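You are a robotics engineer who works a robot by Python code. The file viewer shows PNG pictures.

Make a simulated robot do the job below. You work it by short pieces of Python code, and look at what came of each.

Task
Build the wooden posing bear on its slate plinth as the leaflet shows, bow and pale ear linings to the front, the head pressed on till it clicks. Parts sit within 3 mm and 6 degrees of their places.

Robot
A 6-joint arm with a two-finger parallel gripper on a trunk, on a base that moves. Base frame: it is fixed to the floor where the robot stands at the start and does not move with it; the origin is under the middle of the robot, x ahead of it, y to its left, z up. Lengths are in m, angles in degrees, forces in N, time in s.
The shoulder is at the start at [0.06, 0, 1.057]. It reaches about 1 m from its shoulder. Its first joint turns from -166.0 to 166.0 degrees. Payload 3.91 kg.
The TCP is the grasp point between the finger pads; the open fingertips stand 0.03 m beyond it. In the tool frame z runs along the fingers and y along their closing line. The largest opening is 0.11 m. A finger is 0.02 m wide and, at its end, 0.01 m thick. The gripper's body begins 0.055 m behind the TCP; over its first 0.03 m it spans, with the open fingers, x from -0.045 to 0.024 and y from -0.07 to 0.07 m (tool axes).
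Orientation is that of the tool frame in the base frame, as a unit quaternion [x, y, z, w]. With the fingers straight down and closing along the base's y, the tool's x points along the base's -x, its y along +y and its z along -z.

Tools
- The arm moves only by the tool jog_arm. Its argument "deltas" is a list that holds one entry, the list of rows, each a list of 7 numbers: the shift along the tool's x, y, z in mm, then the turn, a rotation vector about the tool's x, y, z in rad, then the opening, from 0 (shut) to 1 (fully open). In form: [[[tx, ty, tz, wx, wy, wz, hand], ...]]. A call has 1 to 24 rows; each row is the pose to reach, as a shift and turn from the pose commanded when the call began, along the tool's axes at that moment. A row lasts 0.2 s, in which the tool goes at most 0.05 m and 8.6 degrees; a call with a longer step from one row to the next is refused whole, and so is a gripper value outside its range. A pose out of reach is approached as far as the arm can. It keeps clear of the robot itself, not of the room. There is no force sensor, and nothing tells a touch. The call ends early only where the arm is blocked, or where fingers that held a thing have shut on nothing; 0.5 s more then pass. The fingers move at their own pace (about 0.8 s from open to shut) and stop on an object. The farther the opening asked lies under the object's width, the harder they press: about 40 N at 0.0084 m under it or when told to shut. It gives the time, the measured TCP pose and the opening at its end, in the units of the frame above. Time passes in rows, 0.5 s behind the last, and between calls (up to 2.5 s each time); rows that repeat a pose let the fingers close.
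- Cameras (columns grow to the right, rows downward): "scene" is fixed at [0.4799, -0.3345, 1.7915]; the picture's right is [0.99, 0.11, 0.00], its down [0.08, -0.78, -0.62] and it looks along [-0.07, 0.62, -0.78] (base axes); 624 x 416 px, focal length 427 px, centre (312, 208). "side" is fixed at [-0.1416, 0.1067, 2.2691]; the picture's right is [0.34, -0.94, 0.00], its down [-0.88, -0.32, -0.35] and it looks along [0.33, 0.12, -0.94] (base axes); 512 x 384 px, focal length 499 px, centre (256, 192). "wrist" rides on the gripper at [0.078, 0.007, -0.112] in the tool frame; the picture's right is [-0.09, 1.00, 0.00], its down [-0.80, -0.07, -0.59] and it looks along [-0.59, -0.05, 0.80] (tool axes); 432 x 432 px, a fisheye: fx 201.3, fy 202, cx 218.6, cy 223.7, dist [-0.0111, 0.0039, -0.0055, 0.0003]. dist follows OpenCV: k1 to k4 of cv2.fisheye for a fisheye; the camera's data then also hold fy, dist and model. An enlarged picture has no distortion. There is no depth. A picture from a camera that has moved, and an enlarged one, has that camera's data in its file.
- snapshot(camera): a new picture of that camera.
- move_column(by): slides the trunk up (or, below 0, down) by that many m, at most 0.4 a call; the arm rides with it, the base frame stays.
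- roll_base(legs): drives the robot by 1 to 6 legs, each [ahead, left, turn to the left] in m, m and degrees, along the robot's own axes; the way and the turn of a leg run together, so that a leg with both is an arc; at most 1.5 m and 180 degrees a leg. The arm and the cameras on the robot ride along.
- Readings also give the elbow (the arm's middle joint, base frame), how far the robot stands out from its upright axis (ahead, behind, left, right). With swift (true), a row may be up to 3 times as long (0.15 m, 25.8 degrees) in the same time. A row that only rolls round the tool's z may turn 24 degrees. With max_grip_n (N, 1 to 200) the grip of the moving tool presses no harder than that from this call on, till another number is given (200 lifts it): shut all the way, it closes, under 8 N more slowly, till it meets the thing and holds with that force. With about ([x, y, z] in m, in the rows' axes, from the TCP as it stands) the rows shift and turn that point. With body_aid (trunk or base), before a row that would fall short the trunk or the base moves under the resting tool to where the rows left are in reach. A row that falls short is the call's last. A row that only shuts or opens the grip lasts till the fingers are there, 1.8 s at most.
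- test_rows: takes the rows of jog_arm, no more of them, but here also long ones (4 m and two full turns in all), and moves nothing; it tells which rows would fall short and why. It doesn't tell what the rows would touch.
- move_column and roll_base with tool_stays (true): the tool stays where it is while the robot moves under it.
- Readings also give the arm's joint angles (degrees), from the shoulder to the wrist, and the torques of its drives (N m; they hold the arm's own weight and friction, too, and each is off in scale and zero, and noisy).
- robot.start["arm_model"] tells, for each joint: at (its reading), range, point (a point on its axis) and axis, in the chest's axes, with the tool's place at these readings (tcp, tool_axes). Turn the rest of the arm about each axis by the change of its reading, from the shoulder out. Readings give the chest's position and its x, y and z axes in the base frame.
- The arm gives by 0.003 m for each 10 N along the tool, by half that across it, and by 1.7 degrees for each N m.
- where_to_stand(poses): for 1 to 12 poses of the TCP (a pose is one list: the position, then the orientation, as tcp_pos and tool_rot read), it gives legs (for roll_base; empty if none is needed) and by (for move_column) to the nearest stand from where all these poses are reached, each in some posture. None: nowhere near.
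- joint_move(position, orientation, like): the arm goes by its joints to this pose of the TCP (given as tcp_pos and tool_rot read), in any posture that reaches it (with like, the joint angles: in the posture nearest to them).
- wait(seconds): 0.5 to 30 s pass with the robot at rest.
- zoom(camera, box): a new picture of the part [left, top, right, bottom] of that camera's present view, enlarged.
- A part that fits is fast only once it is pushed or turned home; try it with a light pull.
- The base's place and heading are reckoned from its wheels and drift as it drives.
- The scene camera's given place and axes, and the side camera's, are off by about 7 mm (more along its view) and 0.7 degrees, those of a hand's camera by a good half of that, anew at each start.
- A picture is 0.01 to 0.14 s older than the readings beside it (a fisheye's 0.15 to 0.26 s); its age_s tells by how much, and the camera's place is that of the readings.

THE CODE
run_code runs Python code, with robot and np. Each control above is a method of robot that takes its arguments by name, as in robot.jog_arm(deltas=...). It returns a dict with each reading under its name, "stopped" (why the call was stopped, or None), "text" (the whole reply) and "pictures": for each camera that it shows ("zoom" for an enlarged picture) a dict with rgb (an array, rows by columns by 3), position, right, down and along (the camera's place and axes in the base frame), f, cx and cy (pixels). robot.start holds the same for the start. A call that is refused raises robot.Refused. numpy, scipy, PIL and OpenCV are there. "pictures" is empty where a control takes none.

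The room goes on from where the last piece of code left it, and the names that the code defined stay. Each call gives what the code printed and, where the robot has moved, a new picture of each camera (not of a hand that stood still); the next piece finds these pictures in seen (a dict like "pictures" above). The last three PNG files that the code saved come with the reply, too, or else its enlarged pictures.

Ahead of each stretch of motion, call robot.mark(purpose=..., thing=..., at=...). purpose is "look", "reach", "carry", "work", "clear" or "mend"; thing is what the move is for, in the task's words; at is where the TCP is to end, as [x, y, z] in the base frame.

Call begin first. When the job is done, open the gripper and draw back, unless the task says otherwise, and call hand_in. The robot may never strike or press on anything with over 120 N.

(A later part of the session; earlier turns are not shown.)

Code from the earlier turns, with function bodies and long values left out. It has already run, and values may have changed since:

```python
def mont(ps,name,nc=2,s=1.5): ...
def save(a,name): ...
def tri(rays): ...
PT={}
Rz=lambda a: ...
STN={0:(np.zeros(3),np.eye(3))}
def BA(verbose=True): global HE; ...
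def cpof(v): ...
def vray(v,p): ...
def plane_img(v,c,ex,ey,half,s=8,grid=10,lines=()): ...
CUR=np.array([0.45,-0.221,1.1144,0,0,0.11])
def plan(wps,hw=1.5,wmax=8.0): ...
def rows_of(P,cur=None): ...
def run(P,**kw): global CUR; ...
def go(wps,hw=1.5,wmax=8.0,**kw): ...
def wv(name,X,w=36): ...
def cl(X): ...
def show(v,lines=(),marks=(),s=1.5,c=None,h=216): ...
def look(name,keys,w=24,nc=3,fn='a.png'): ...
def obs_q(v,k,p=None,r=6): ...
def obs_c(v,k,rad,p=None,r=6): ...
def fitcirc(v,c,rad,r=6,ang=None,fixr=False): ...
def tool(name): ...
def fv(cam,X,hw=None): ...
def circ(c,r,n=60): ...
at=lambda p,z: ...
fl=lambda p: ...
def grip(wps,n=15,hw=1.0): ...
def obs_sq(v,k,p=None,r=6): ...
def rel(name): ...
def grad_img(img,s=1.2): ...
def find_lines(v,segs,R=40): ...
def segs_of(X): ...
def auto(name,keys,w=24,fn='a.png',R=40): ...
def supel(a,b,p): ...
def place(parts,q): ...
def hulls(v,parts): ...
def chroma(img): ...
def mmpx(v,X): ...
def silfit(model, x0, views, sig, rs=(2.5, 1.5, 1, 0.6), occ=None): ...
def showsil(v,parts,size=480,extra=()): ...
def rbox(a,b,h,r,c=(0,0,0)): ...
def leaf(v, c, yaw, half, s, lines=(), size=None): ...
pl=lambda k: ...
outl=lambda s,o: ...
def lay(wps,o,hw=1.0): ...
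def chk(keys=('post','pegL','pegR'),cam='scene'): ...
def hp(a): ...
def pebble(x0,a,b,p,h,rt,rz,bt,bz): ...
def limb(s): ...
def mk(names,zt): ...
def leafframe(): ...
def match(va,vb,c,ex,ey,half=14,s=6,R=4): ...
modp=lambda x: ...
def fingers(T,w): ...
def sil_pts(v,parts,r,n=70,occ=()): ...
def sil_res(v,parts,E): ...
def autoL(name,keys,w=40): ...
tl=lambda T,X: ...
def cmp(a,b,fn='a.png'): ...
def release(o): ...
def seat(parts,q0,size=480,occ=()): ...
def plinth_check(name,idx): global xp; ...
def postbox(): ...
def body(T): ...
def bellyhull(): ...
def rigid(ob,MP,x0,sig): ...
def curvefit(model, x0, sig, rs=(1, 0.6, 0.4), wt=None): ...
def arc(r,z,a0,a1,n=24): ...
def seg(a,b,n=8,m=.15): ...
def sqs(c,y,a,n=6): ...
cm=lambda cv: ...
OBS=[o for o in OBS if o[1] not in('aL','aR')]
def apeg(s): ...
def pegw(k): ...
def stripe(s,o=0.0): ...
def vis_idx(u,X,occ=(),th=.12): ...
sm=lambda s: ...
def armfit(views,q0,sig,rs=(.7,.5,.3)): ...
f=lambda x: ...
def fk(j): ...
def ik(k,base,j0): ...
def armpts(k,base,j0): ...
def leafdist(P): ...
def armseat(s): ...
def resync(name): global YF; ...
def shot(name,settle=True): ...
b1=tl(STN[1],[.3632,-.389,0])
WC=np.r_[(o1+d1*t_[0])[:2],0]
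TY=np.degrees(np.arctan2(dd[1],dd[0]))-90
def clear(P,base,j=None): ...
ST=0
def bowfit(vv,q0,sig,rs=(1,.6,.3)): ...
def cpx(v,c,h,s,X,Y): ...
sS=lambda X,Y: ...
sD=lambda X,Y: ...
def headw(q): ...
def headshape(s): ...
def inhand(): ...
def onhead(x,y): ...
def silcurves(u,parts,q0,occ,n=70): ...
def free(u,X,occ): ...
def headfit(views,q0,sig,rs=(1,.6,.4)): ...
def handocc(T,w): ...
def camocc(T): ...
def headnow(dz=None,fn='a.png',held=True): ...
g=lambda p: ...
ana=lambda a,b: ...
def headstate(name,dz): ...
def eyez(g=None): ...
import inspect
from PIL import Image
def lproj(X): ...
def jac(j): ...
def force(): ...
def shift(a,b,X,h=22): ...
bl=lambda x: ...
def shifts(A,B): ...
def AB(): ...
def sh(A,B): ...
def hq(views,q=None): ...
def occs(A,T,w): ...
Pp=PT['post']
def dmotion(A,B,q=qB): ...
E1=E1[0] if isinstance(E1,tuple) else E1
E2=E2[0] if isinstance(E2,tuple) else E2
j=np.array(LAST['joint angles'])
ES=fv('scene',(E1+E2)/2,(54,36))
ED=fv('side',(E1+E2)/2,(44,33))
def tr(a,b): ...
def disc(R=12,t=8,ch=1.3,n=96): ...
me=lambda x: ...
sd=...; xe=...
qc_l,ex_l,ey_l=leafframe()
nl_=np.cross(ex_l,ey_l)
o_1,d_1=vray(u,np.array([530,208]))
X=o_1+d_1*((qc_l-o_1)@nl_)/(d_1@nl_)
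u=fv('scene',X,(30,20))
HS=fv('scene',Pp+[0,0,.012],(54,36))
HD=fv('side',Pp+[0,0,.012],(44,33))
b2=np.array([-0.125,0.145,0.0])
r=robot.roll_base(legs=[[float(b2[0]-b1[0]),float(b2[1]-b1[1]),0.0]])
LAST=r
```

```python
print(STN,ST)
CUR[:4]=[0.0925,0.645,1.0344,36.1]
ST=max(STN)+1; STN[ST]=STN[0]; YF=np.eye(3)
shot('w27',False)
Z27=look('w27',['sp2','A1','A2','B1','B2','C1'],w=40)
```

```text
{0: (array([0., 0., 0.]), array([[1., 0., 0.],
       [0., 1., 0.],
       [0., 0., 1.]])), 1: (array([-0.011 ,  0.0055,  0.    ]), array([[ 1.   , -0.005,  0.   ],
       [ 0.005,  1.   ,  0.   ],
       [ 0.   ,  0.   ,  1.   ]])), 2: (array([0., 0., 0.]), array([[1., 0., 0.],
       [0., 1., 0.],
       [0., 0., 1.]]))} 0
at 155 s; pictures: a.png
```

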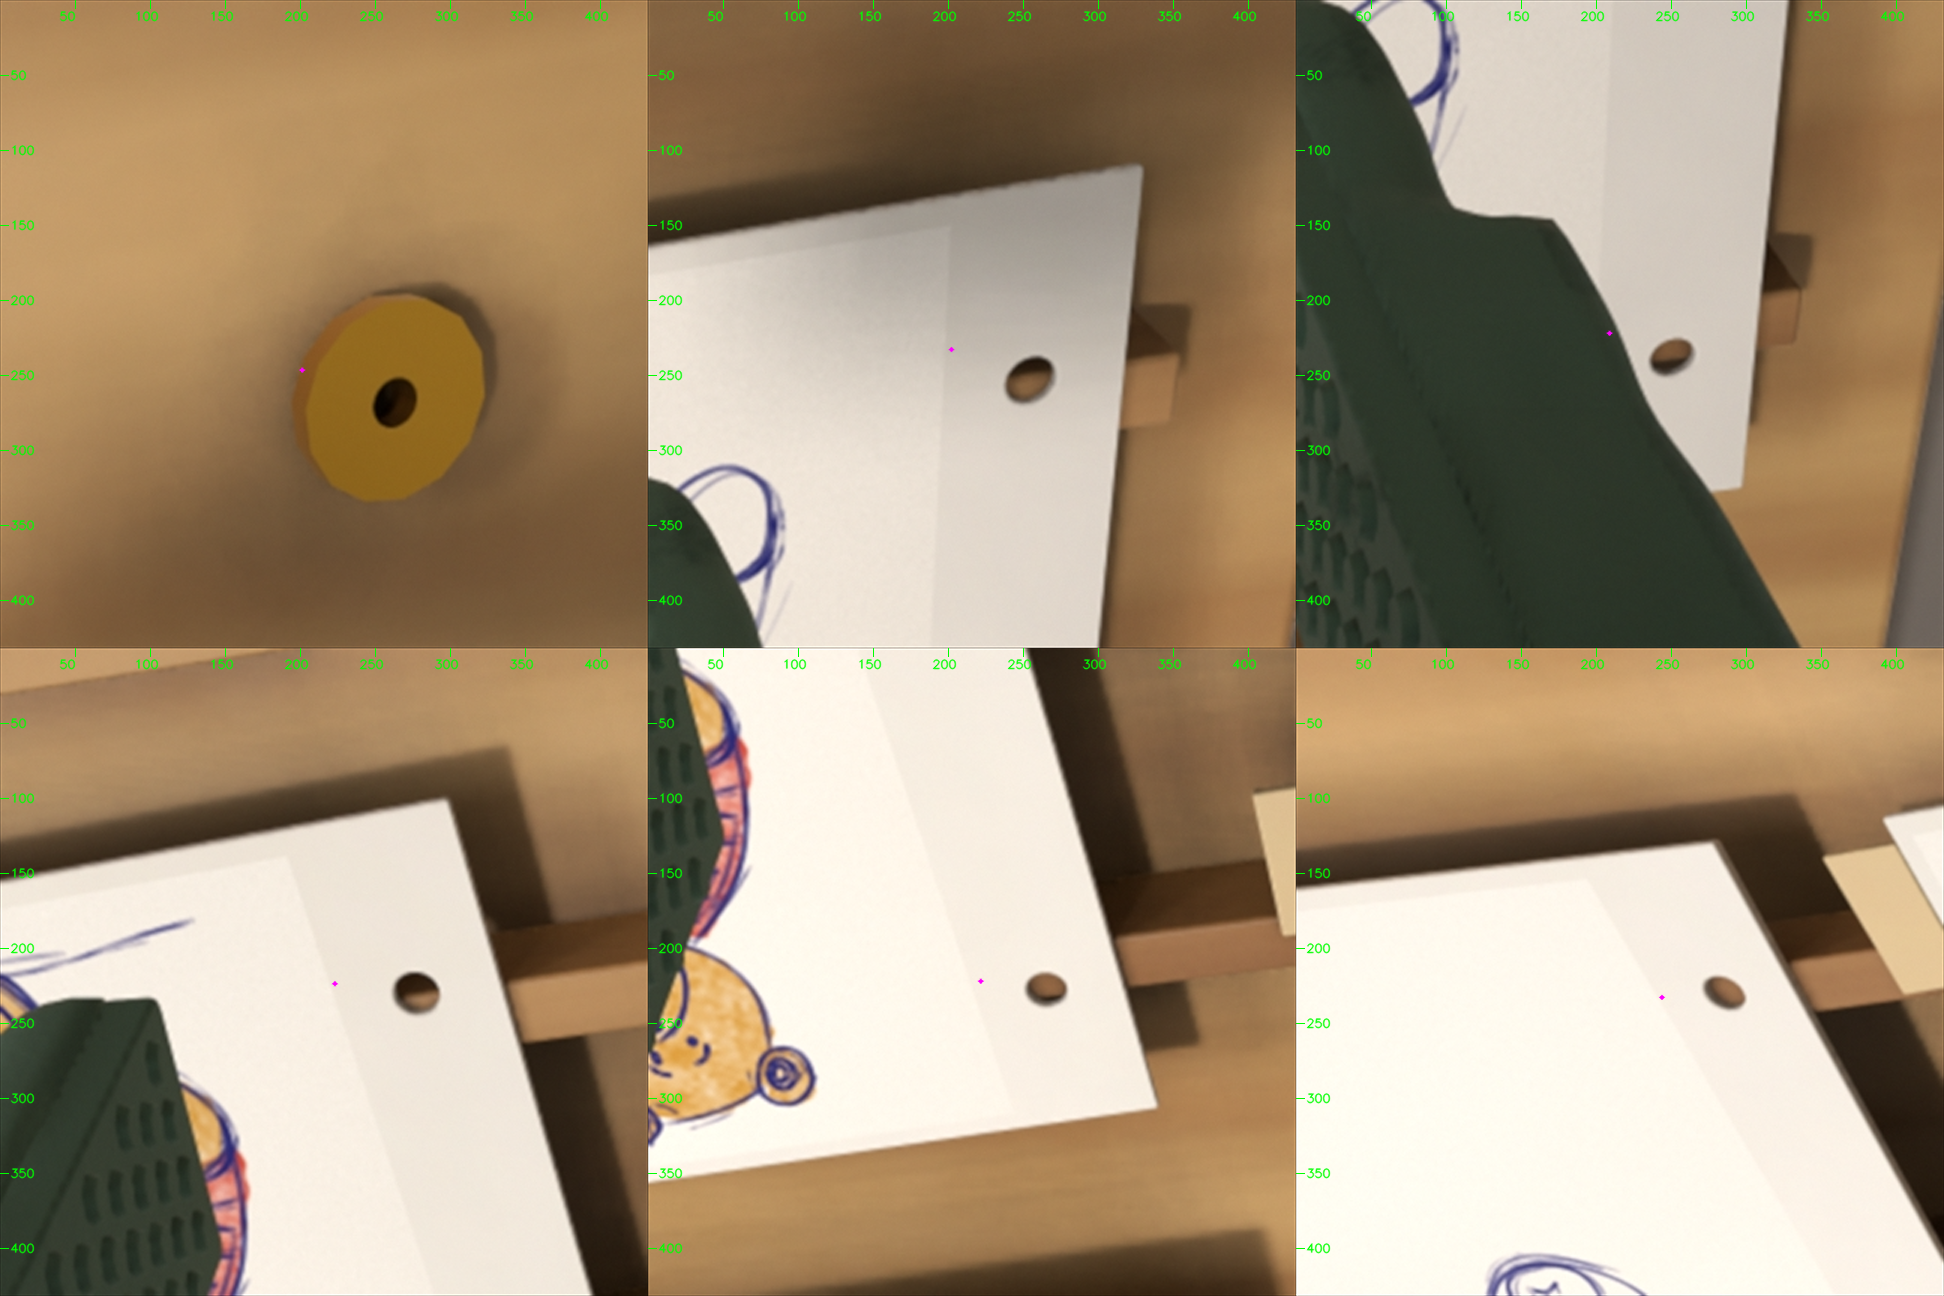

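```python
for k,p in dict(sp2=(263,268),A1=(255,253),A2=(250,238),B1=(277,230),B2=(266,227),C1=(286,229)).items():
    obs_c(Z27[k],k,.00275 if k=='sp2' else .0033,np.array(p,float),3)
BA(False)
auto('w27',['C2'],fn='a.png',R=15); BA(True); T=rel('w27')
```

```text
sp2 [-3.415  12.6946  0.    ] 0.0027410555284543476
A1 [-2.2412 11.8029  0.    ] 0.0031581120052220453
A2 [-1.7256 10.8221  0.    ] 0.0031369241147165107
B1 [-4.5831 10.3745  0.    ] 0.0031803385297980574
B2 [-3.9572  9.4772  0.    ] 0.0031710683471497785
C1 [-6.4252  8.8584  0.    ] 0.0031989064316780644
C2 [ 0.1259 -0.0919  0.    ] 0.0031462503339685787
cost 106.95649448928764 dof 359
scene [ 8.43 -2.61  4.34  1.07 -0.5   0.15] [1.1  1.1  1.   0.05 0.06 0.05]
side [-2.67 -0.17  7.33  0.16 -0.23 -0.34] [2.03 2.18 1.41 0.08 0.07 0.05]
HE [ 4.17  0.9   2.75  0.08 -0.18 -0.25] [0.15 0.33 0.45 0.05 0.04 0.04]
tip [-0.0002 -0.0001]
w0 [ 1.29 -0.16 -1.11 -0.02 -0.01  0.01]
w1 [ 0.95  0.14  0.32 -0.    0.04  0.04]
w2 [ 0.17 -0.25 -1.25 -0.02 -0.08  0.06]
w3 [ 0.33  0.34 -0.41 -0.06  0.02  0.02]
w4 [ 0.2   1.36  0.44 -0.02 -0.03  0.05]
w5 [ 0.41  0.48  0.48  0.01 -0.01 -0.03]
w6 [ 0.78 -0.62  0.09  0.    0.   -0.02]
w7 [ 1.05  0.88  0.03  0.04  0.04 -0.07]
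w8 [ 1.77  0.04 -0.4   0.    0.   -0.01]
w9 [ 0.06 -0.57  0.11  0.   -0.    0.02]
w10 [ 2.31 -0.89  0.5   0.02  0.02 -0.01]
w11 [ 1.67  0.44 -1.32  0.    0.03  0.02]
w12 [ 0.28  0.34 -0.03 -0.    0.    0.  ]
w13 [-1.19 -1.27  0.13  0.   -0.   -0.  ]
w14 [ 1.52  1.4   0.67 -0.03 -0.01 -0.02]
w15 [ 0.27  0.01  0.51  0.02 -0.   -0.03]
w16 [-0.2   0.    1.01  0.02  0.02  0.  ]
w17 [ 0.14  0.3  -0.54 -0.01  0.    0.04]
w18 [-0.66 -1.17 -0.09  0.03 -0.01 -0.04]
w19 [-0.49 -2.93  0.61  0.   -0.01 -0.  ]
w20 [ 0.35 -1.    1.47  0.08  0.02 -0.  ]
w21 [ 0.63  0.33 -0.86 -0.04  0.01  0.05]
w22 [-0.16  0.44  0.32  0.01 -0.   -0.05]
w23 [-0.1   0.31 -0.95 -0.03 -0.01  0.  ]
w24 [ 0.21 -0.58  0.3   0.01  0.01  0.02]
w25 [ 1.62 -1.24  0.69  0.04  0.02 -0.05]
w26 [-0.25  0.47 -0.48  0.03 -0.   -0.04]
w27 [-0.01 -0.07 -0.43 -0.02 -0.   -0.  ]
stations [-0.011   0.0055  0.005   0.0133 -0.0129  0.0141]
post [0.5725 0.1104 0.9441] [0.0003 0.0003 0.0006]
w27 tool [0.0967 0.6333 1.0348] minus cmd [  4.2095 -11.6756   0.4352] rot [-0.2675 -0.2545  0.6332]
at 155 s; pictures: a.png
```

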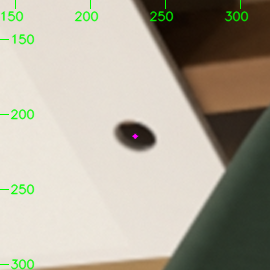

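```python
resync('w27'); CUR[2]=1.035; CUR[3]-=0.08; ST=0; b2=np.array([-0.1217,0.140,0.05]); print(CUR)
xe,sd=silfit(me,xe,[(n,u) for n in('e1','e2') for u in(ES,ED)],[3]*6+[5,2,2,.5],rs=(1,.6,.4)); print(xe)
E1=xe[:3]/1000; E2=xe[3:6]/1000
P=plan([dict(p=at(E1,.945),yaw=108,o=.026),dict(p=at(E1,.905),yaw=115.2,v=22)]); print(len(P)); clear(P,b2); print(robot.test_rows(deltas=[rows_of(P)])['text'])
robot.mark(purpose="reach",thing="first ear",at=[float(E1[0]),float(E1[1]),0.8765])
run(P)
shot('w28')
save(np.array(Image.fromarray(robot.snapshot(camera='wrist')['pictures']['wrist']['rgb']).resize((864,864))),'b.png')
Z28=look('w28',['sp2','A1','A2','B1','B2','D1'],w=30)
```

```text
[ 0.0967  0.6333  1.035  36.6532  0.      0.07  ]
rms 0.66
[228.1001 793.7846 849.2098 208.4782 835.18   849.1406 204.5914  11.2846   8.2065   1.503 ]
14
min clearance leaflet/back wall/left wall [334. 110.  67.] end joints [-71.  68.   0.  38.   0.  73. -44.]
every row is in reach
t 158.4 stopped None tcp [0.2385 0.7982 0.9044] cmd [  0.2281   0.7938   0.905  115.2      0.       0.026 ] 
 err mm [10.4  4.4 -0.6] rot err [-0.31 -0.48 -0.61] width 0.0262 
 joints [-71.4, 68.6, 0.0, 37.8, -0.5, 73.7, -44.0] tq [-0.5, -21.01, -0.58, -11.79, -0.81, -0.02, 0.04] chest [-0.1227, 0.1493, 1.0566]
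at 159 s; pictures: scene, wrist, side, b.png, a.png
```

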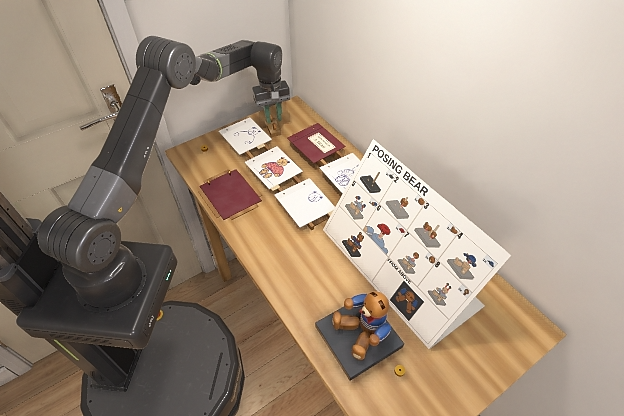

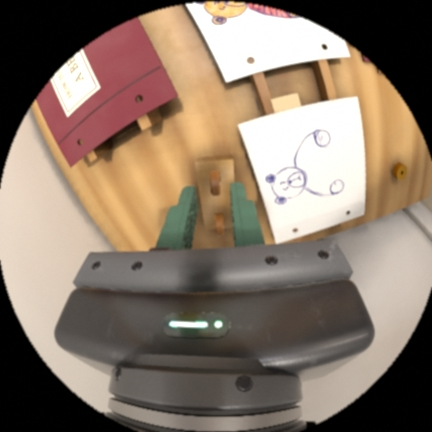

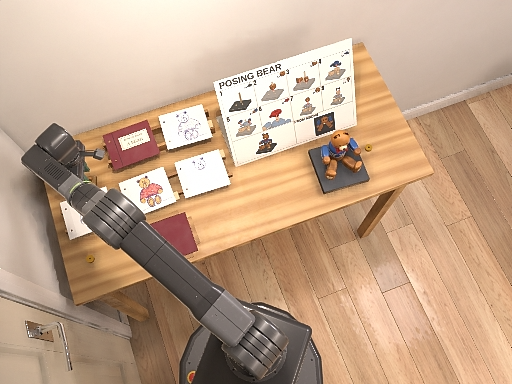

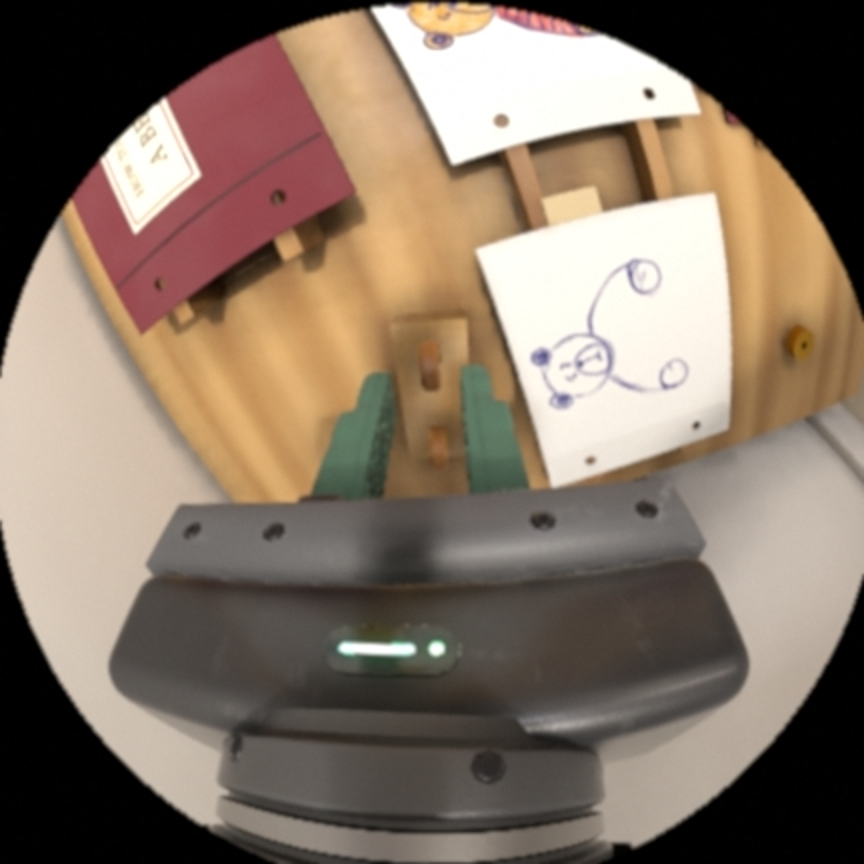

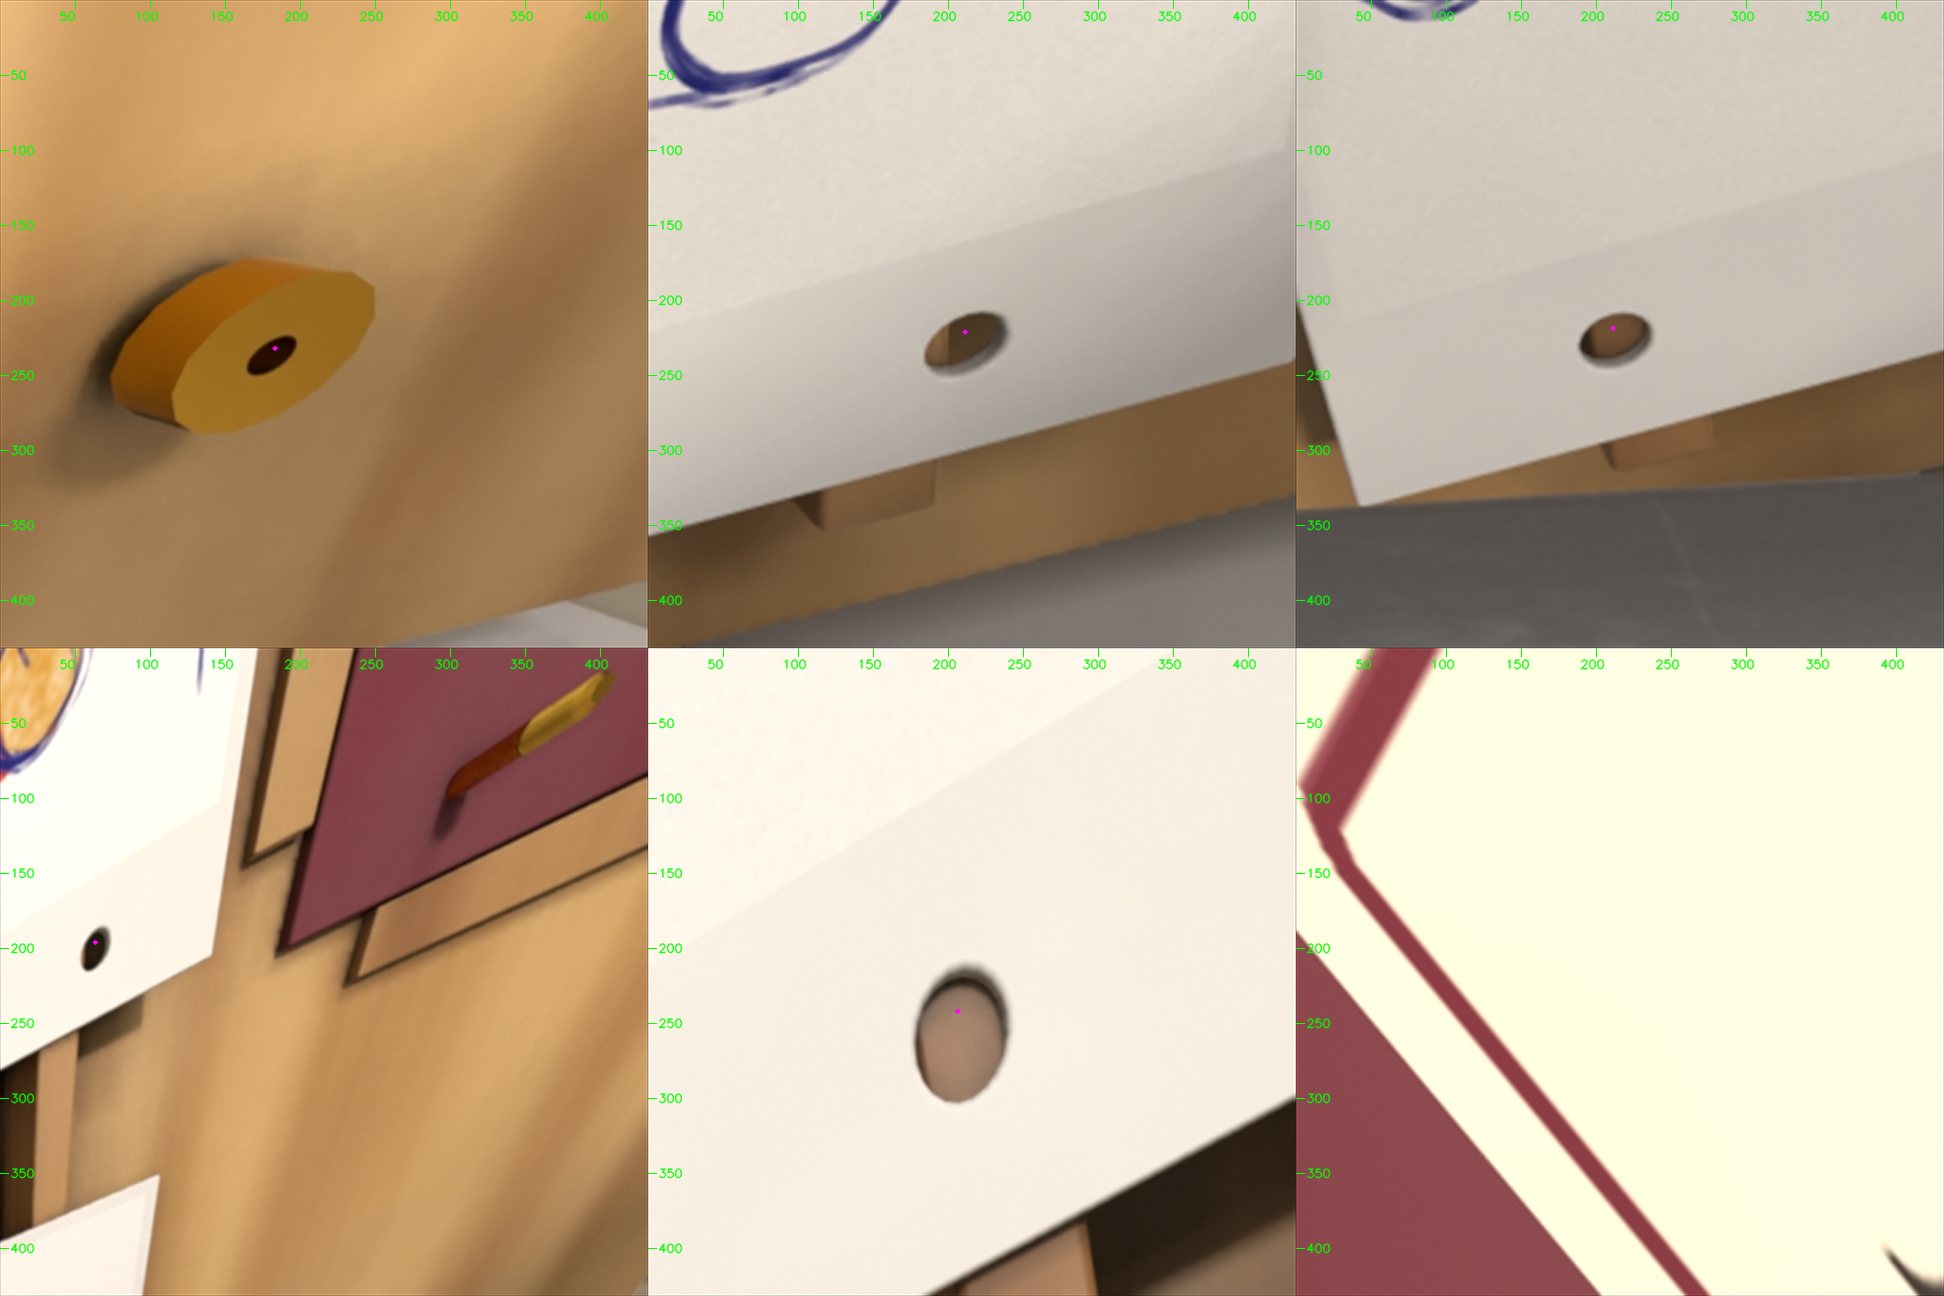

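```python
for k,p in dict(sp2=(181,237),A1=(212,229),A2=(213,226),B1=(64,200),B2=(209,257)).items():
    obs_c(Z28[k],k,.00275 if k=='sp2' else .00317,np.array(p,float),3)
BA(False); T=rel('w28')
V1=wv('w28',E1-[0,0,.004],44); V2=wv('w28',E2-[0,0,.004],36); VH=wv('w28',(E1+E2)/2-[0,0,.01],110)
xe,sd=silfit(me,xe,[(n,u) for n in('e1','e2') for u in(ES,ED)]+[('e1',V1),('e2',V2)],[3]*6+[5,2,2,.5],rs=(1,.6,.4)); print(xe,sd)
m_=me(xe)
mont([show(V1,[cl(m_['e1'][0][i*96:i*96+96]) for i in(0,3)]),show(V2,[cl(m_['e2'][0][i*96:i*96+96]) for i in(0,3)]),show(VH),show(V1),show(V2)],'a.png',nc=3,s=1)
```

```text
sp2 [-0.6821  0.8663  0.    ] 0.002706636733693845
A1 [-0.9867  0.9416  0.    ] 0.0031987819382559113
A2 [-1.0495  1.13    0.    ] 0.0031914852142923417
B1 [-0.9022  0.7681  0.    ] 0.0030956989512093518
B2 [-0.7993  1.012   0.    ] 0.0032362266224699662
w28 tool [0.2288 0.793  0.9048] minus cmd [ 0.6718 -0.7629 -0.1672] rot [-0.3064 -0.4039  0.0444]
rms 0.78
[227.9204 794.0357 849.2004 208.3403 835.4404 848.9968 205.2883  11.407    7.8977   1.4476] [0.0169 0.0448 0.0808 0.0208 0.0602 0.0748 0.1436 0.0218 0.0477 0.0472]
at 159 s; pictures: a.png
```

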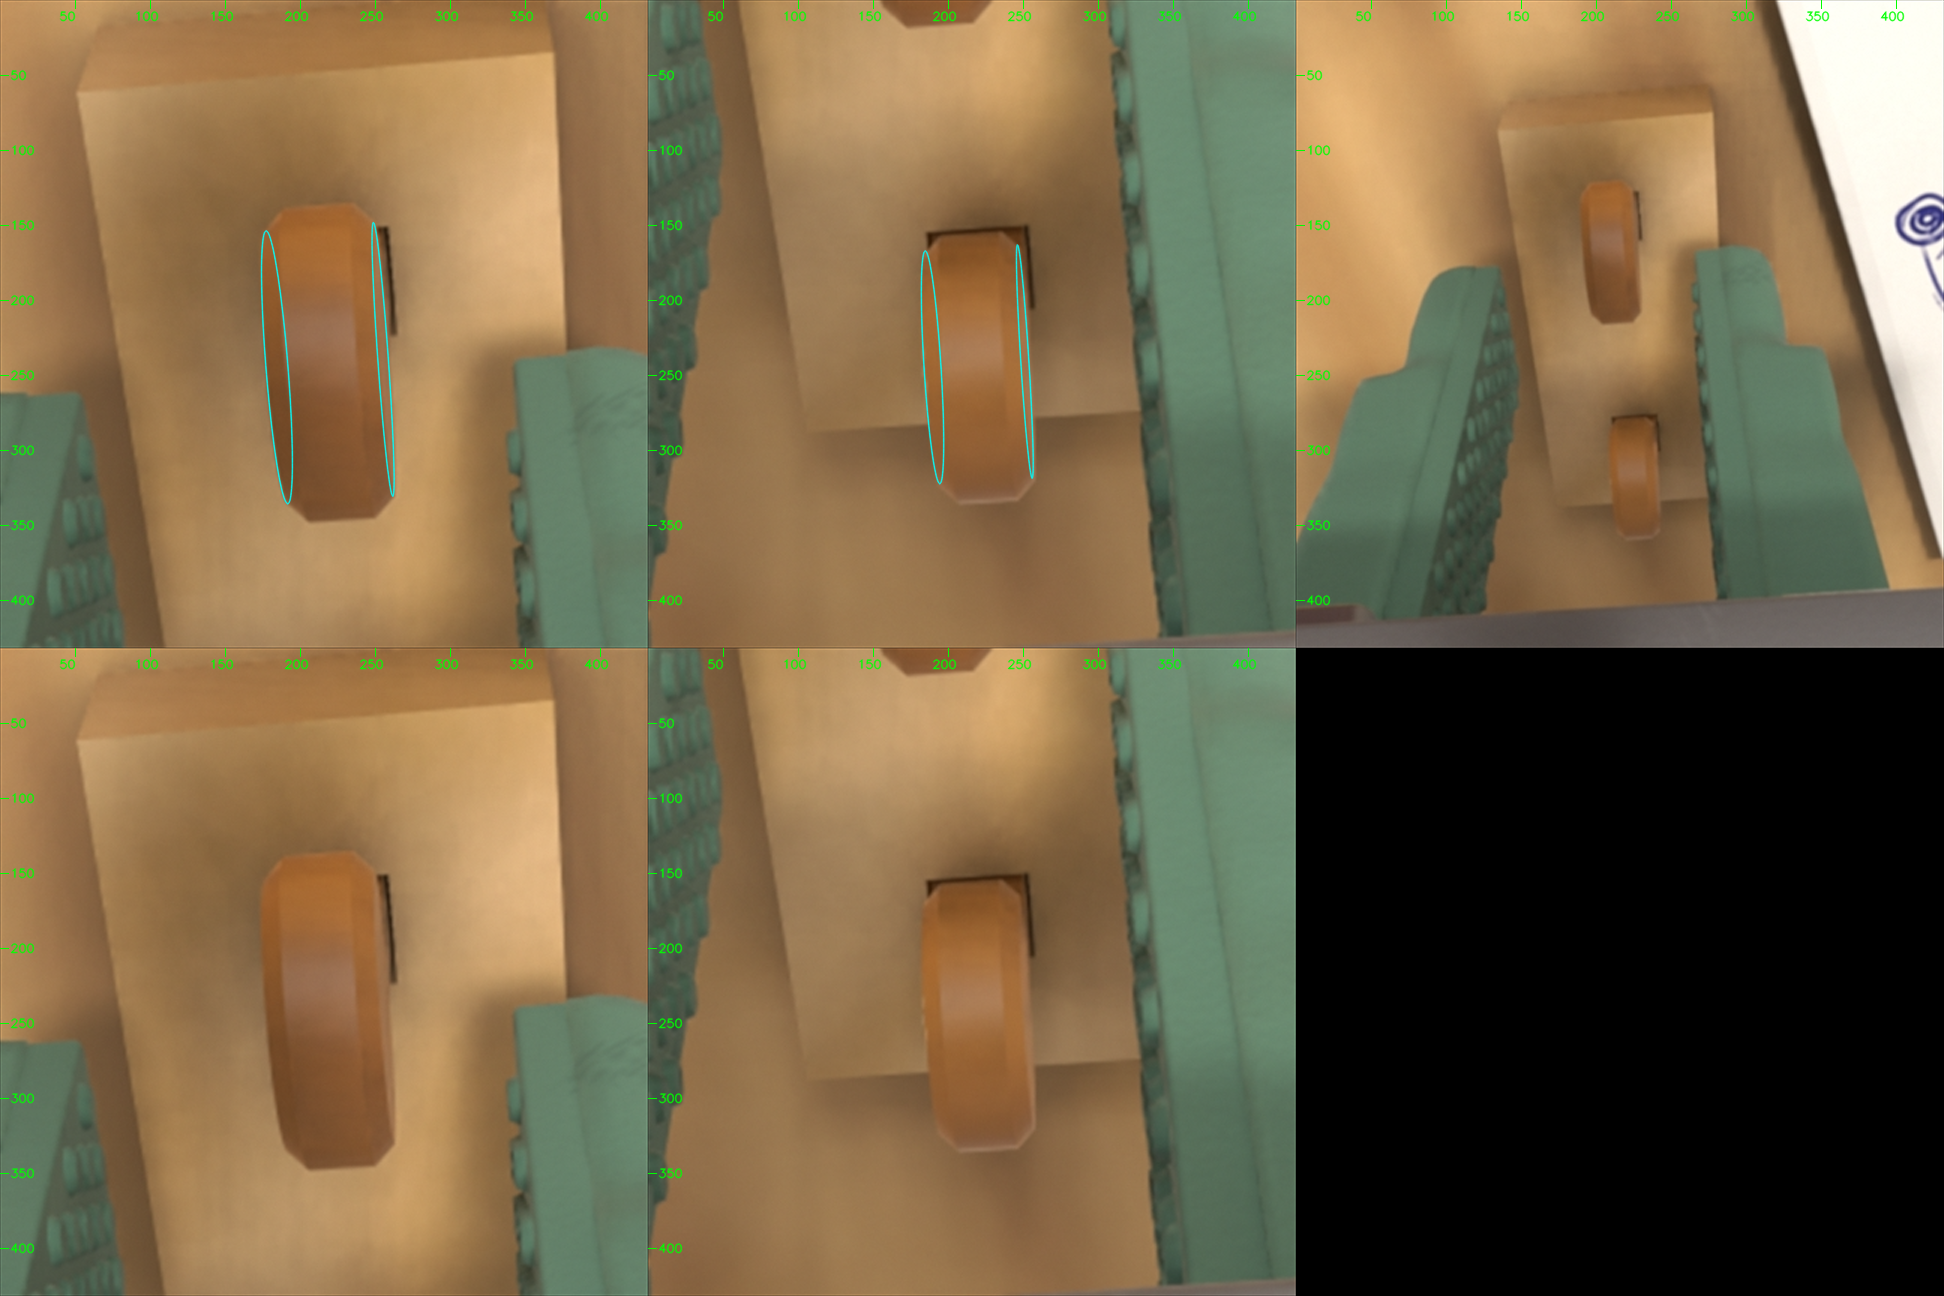

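```python
E1=xe[:3]/1000; E2=xe[3:6]/1000
g=CUR[:3]+E1-tl(T,[0,0,.027]); print(g)
grip([dict(p=g,v=12)],n=12)
shot('w29'); auto('w29',['sp2','A1','A2','B2'],w=30,fn=None,R=25); BA(False); T=rel('w29')
V1g=wv('w29',E1-[0,0,.004],60); ES2=fv('scene',(E1+E2)/2,(54,36))
print('ear in tool',(E1-T[0])@T[1]*1000)
mont([show(V1g,[cl(m_['e1'][0][i*96:i*96+96]) for i in(0,3)]),show(ES,c=E1),show(ES2,c=E1)],'a.png',nc=3,s=1)
```

```text
[0.2271 0.7949 0.8764]
t 161.6 stopped None tcp [0.2373 0.8006 0.8775] cmd [  0.2271   0.7949   0.8764 115.2      0.       0.    ] 
 err mm [10.2  5.7  1.1] rot err [-0.25 -0.39 -0.7 ] width 0.007 
 joints [-71.5, 70.8, 0.0, 37.9, -0.3, 71.4, -43.8] tq [-0.87, -20.71, -0.38, -12.13, -0.78, -0.01, -0.08] chest [-0.1227, 0.1492, 1.0566]
sp2 [0.9276 0.0379 0.    ] 0.0026721728275552643
A1 [ 0.3509 -0.2836  0.    ] 0.0031693868258557594
A2 [ 2.3053 -0.9476  0.    ] 0.003205806503728443
B2 [-0.2756  0.0144  0.    ] 0.003224377073581949
w29 tool [0.2269 0.7952 0.8776] minus cmd [-0.1525  0.2335  1.2739] rot [-0.1302 -0.4732  0.162 ]
ear in tool [ 1.3066 -0.2435 28.45  ]
at 162 s; pictures: scene, wrist, side, a.png
```

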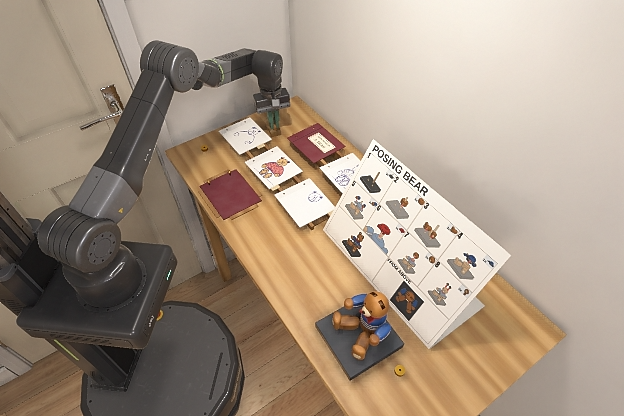

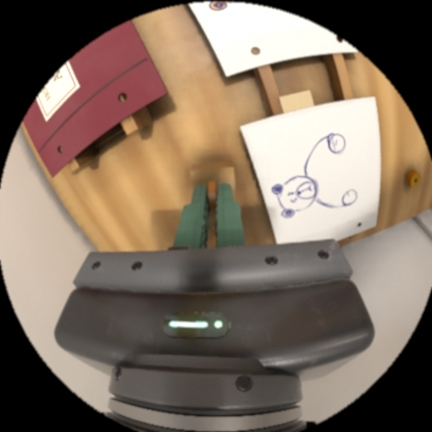

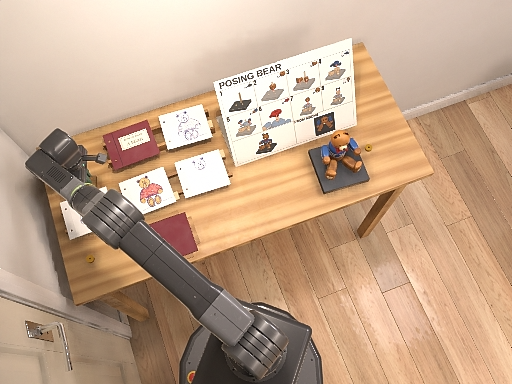

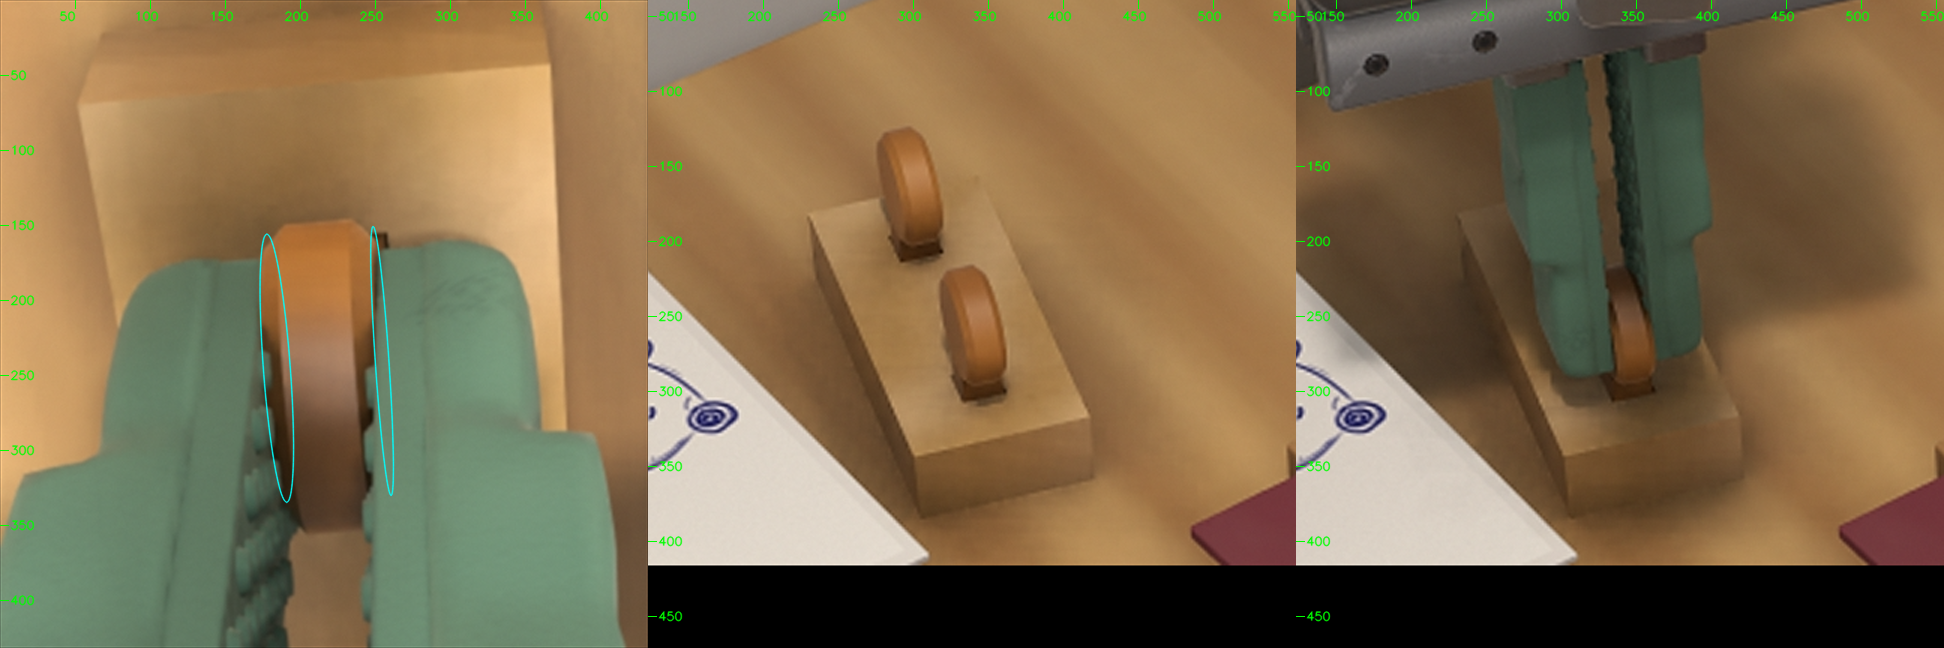

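```python
OBS[:]=[o for o in OBS if not(o[0]=='w29' and o[1]=='A2')]; BA(False); T=rel('w29'); eIT=(E1-T[0])@T[1]; print('ear in tool',eIT*1000)
hE=inhand(); Pp=PT['post']
qH,cvH=hq([HS,HD])
S1=place([np.array([[0,-.0178,.053]])],qH)[0][0]; print(S1)
P=plan([dict(z=.900,v=12),dict(p=[CUR[0]+.02,CUR[1]-.045,.96],yaw=104,v=44),dict(p=[.545,.15,1.05],yaw=-42,v=48),dict(p=at(S1,1.034),yaw=-53,v=36)],hw=1.0,wmax=8.5); print(len(P)); clear(P,b2); print(robot.test_rows(deltas=[rows_of(P[:24])])['text']); print(P[:5],P[-4:])
```

```text
w29 tool [0.2273 0.7951 0.8769] minus cmd [0.2538 0.1188 0.4849] rot [-0.2652 -0.3145  0.0496]
ear in tool [ 1.007  -0.0298 27.6584]
rms 0.95
rms 0.84
  centre rel [0.14 0.16 1.63] ang [0.28 0.05 0.35] sd [0.05 0.06 0.05 0.07 0.08 0.07]
[0.5835 0.0966 0.9796]
25
min clearance leaflet/back wall/left wall [ 84. 110.  66.] end joints [-2. 51.  0. 51.  0. 77. 55.]
every row is in reach
[[  0.2271   0.7949   0.8785 115.2      0.       0.    ]
 [  0.2271   0.7949   0.8882 115.2      0.       0.    ]
 [  0.2291   0.7902   0.9041 114.03     0.       0.    ]
 [  0.2384   0.7695   0.9338 108.8627   0.       0.    ]
 [  0.2515   0.7413   0.9586 101.8972   0.       0.    ]] [[  0.5438   0.1541   1.0476 -40.8437   0.       0.    ]
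 [  0.5634   0.1245   1.0424 -47.2528   0.       0.    ]
 [  0.5798   0.1016   1.0355 -51.9635   0.       0.    ]
 [  0.5835   0.0966   1.034  -53.       0.       0.    ]]
at 162 s; pictures: scene, wrist, side, 734_zoom.png
```

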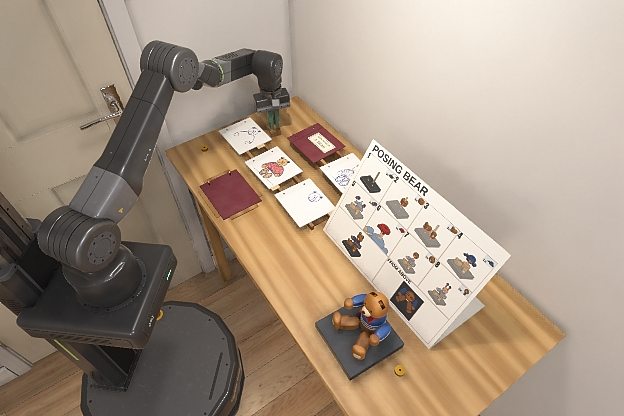

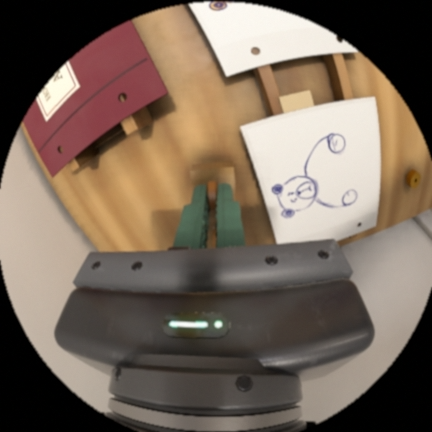

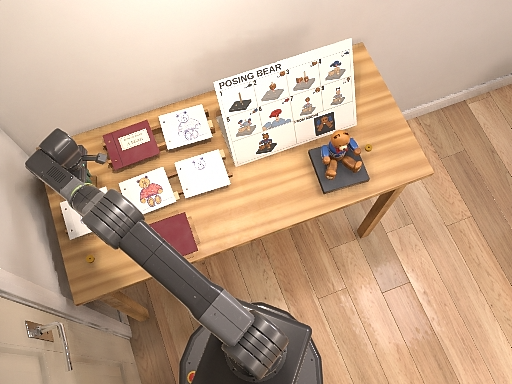

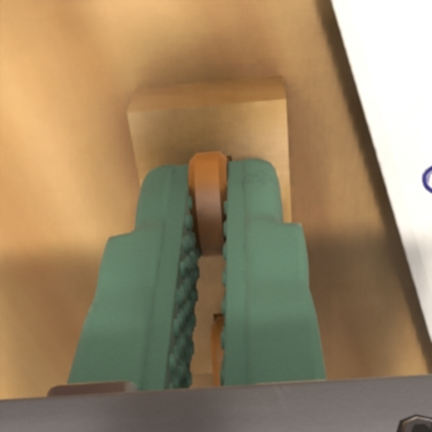

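```python
robot.mark(purpose="carry",thing="first ear",at=[float(S1[0]),float(S1[1]),1.007])
go([dict(z=.903,v=11)],hw=.7)
ES3=fv('scene',(E1+E2)/2,(54,36)); s_=shift(ES2,ES3,np.array([.2193,.7709,.827]),30); print('holder shift',s_)
assert abs(s_[0])<2 and LAST['width']>.005
tg=S1+Rz(-53)@[eIT[0],0,0]
P=plan([dict(p=[CUR[0]+.02,CUR[1]-.045,.955],yaw=102,v=46),dict(p=[.565,.122,1.052],yaw=-46,v=48),dict(p=at(tg,1.034),yaw=-52.8,v=36)],hw=1.3,wmax=8.3); print(len(P)); clear(P,b2)
run(P)
shot('w30'); cmp(hE,inhand(),'c.png')
ce=at(S1,.985); us=fv('scene',ce,(54,36)); ud=fv('side',ce,(44,33)); uw=wv('w30',at(S1,.975),70)
mont([show(us,c=ce),show(ud,c=ce),show(uw)],'a.png',nc=3,s=1)
```

```text
t 163.2 stopped None tcp [0.2376 0.7979 0.9021] cmd [  0.2271   0.7949   0.903  115.2      0.       0.    ] 
 err mm [10.5  3.  -0.9] rot err [-0.25 -0.39 -0.7 ] width 0.007 
 joints [-71.5, 68.9, 0.0, 37.6, -0.3, 73.6, -43.9] tq [-0.75, -20.47, -0.67, -12.72, -0.74, 0.13, -0.02] chest [-0.1227, 0.1492, 1.0565]
holder shift (-0.13, -0.01)
23
min clearance leaflet/back wall/left wall [ 80. 111.  69.] end joints [-2. 51.  0. 51.  0. 78. 55.]
t 168.7 stopped None tcp [0.5862 0.0952 1.0389] cmd [  0.5841   0.0958   1.034  -52.8      0.       0.    ] 
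 err mm [ 2.1 -0.6  4.9] rot err [-0.1  -0.21 -0.18] width 0.007 
 joints [-2.4, 50.8, 0.0, 50.8, -0.1, 78.1, 54.6] tq [-1.1, -17.91, -0.2, -12.42, -0.74, 0.11, 0.0] chest [-0.1202, 0.1464, 1.057]
at 169 s; pictures: scene, wrist, side, c.png, a.png
```

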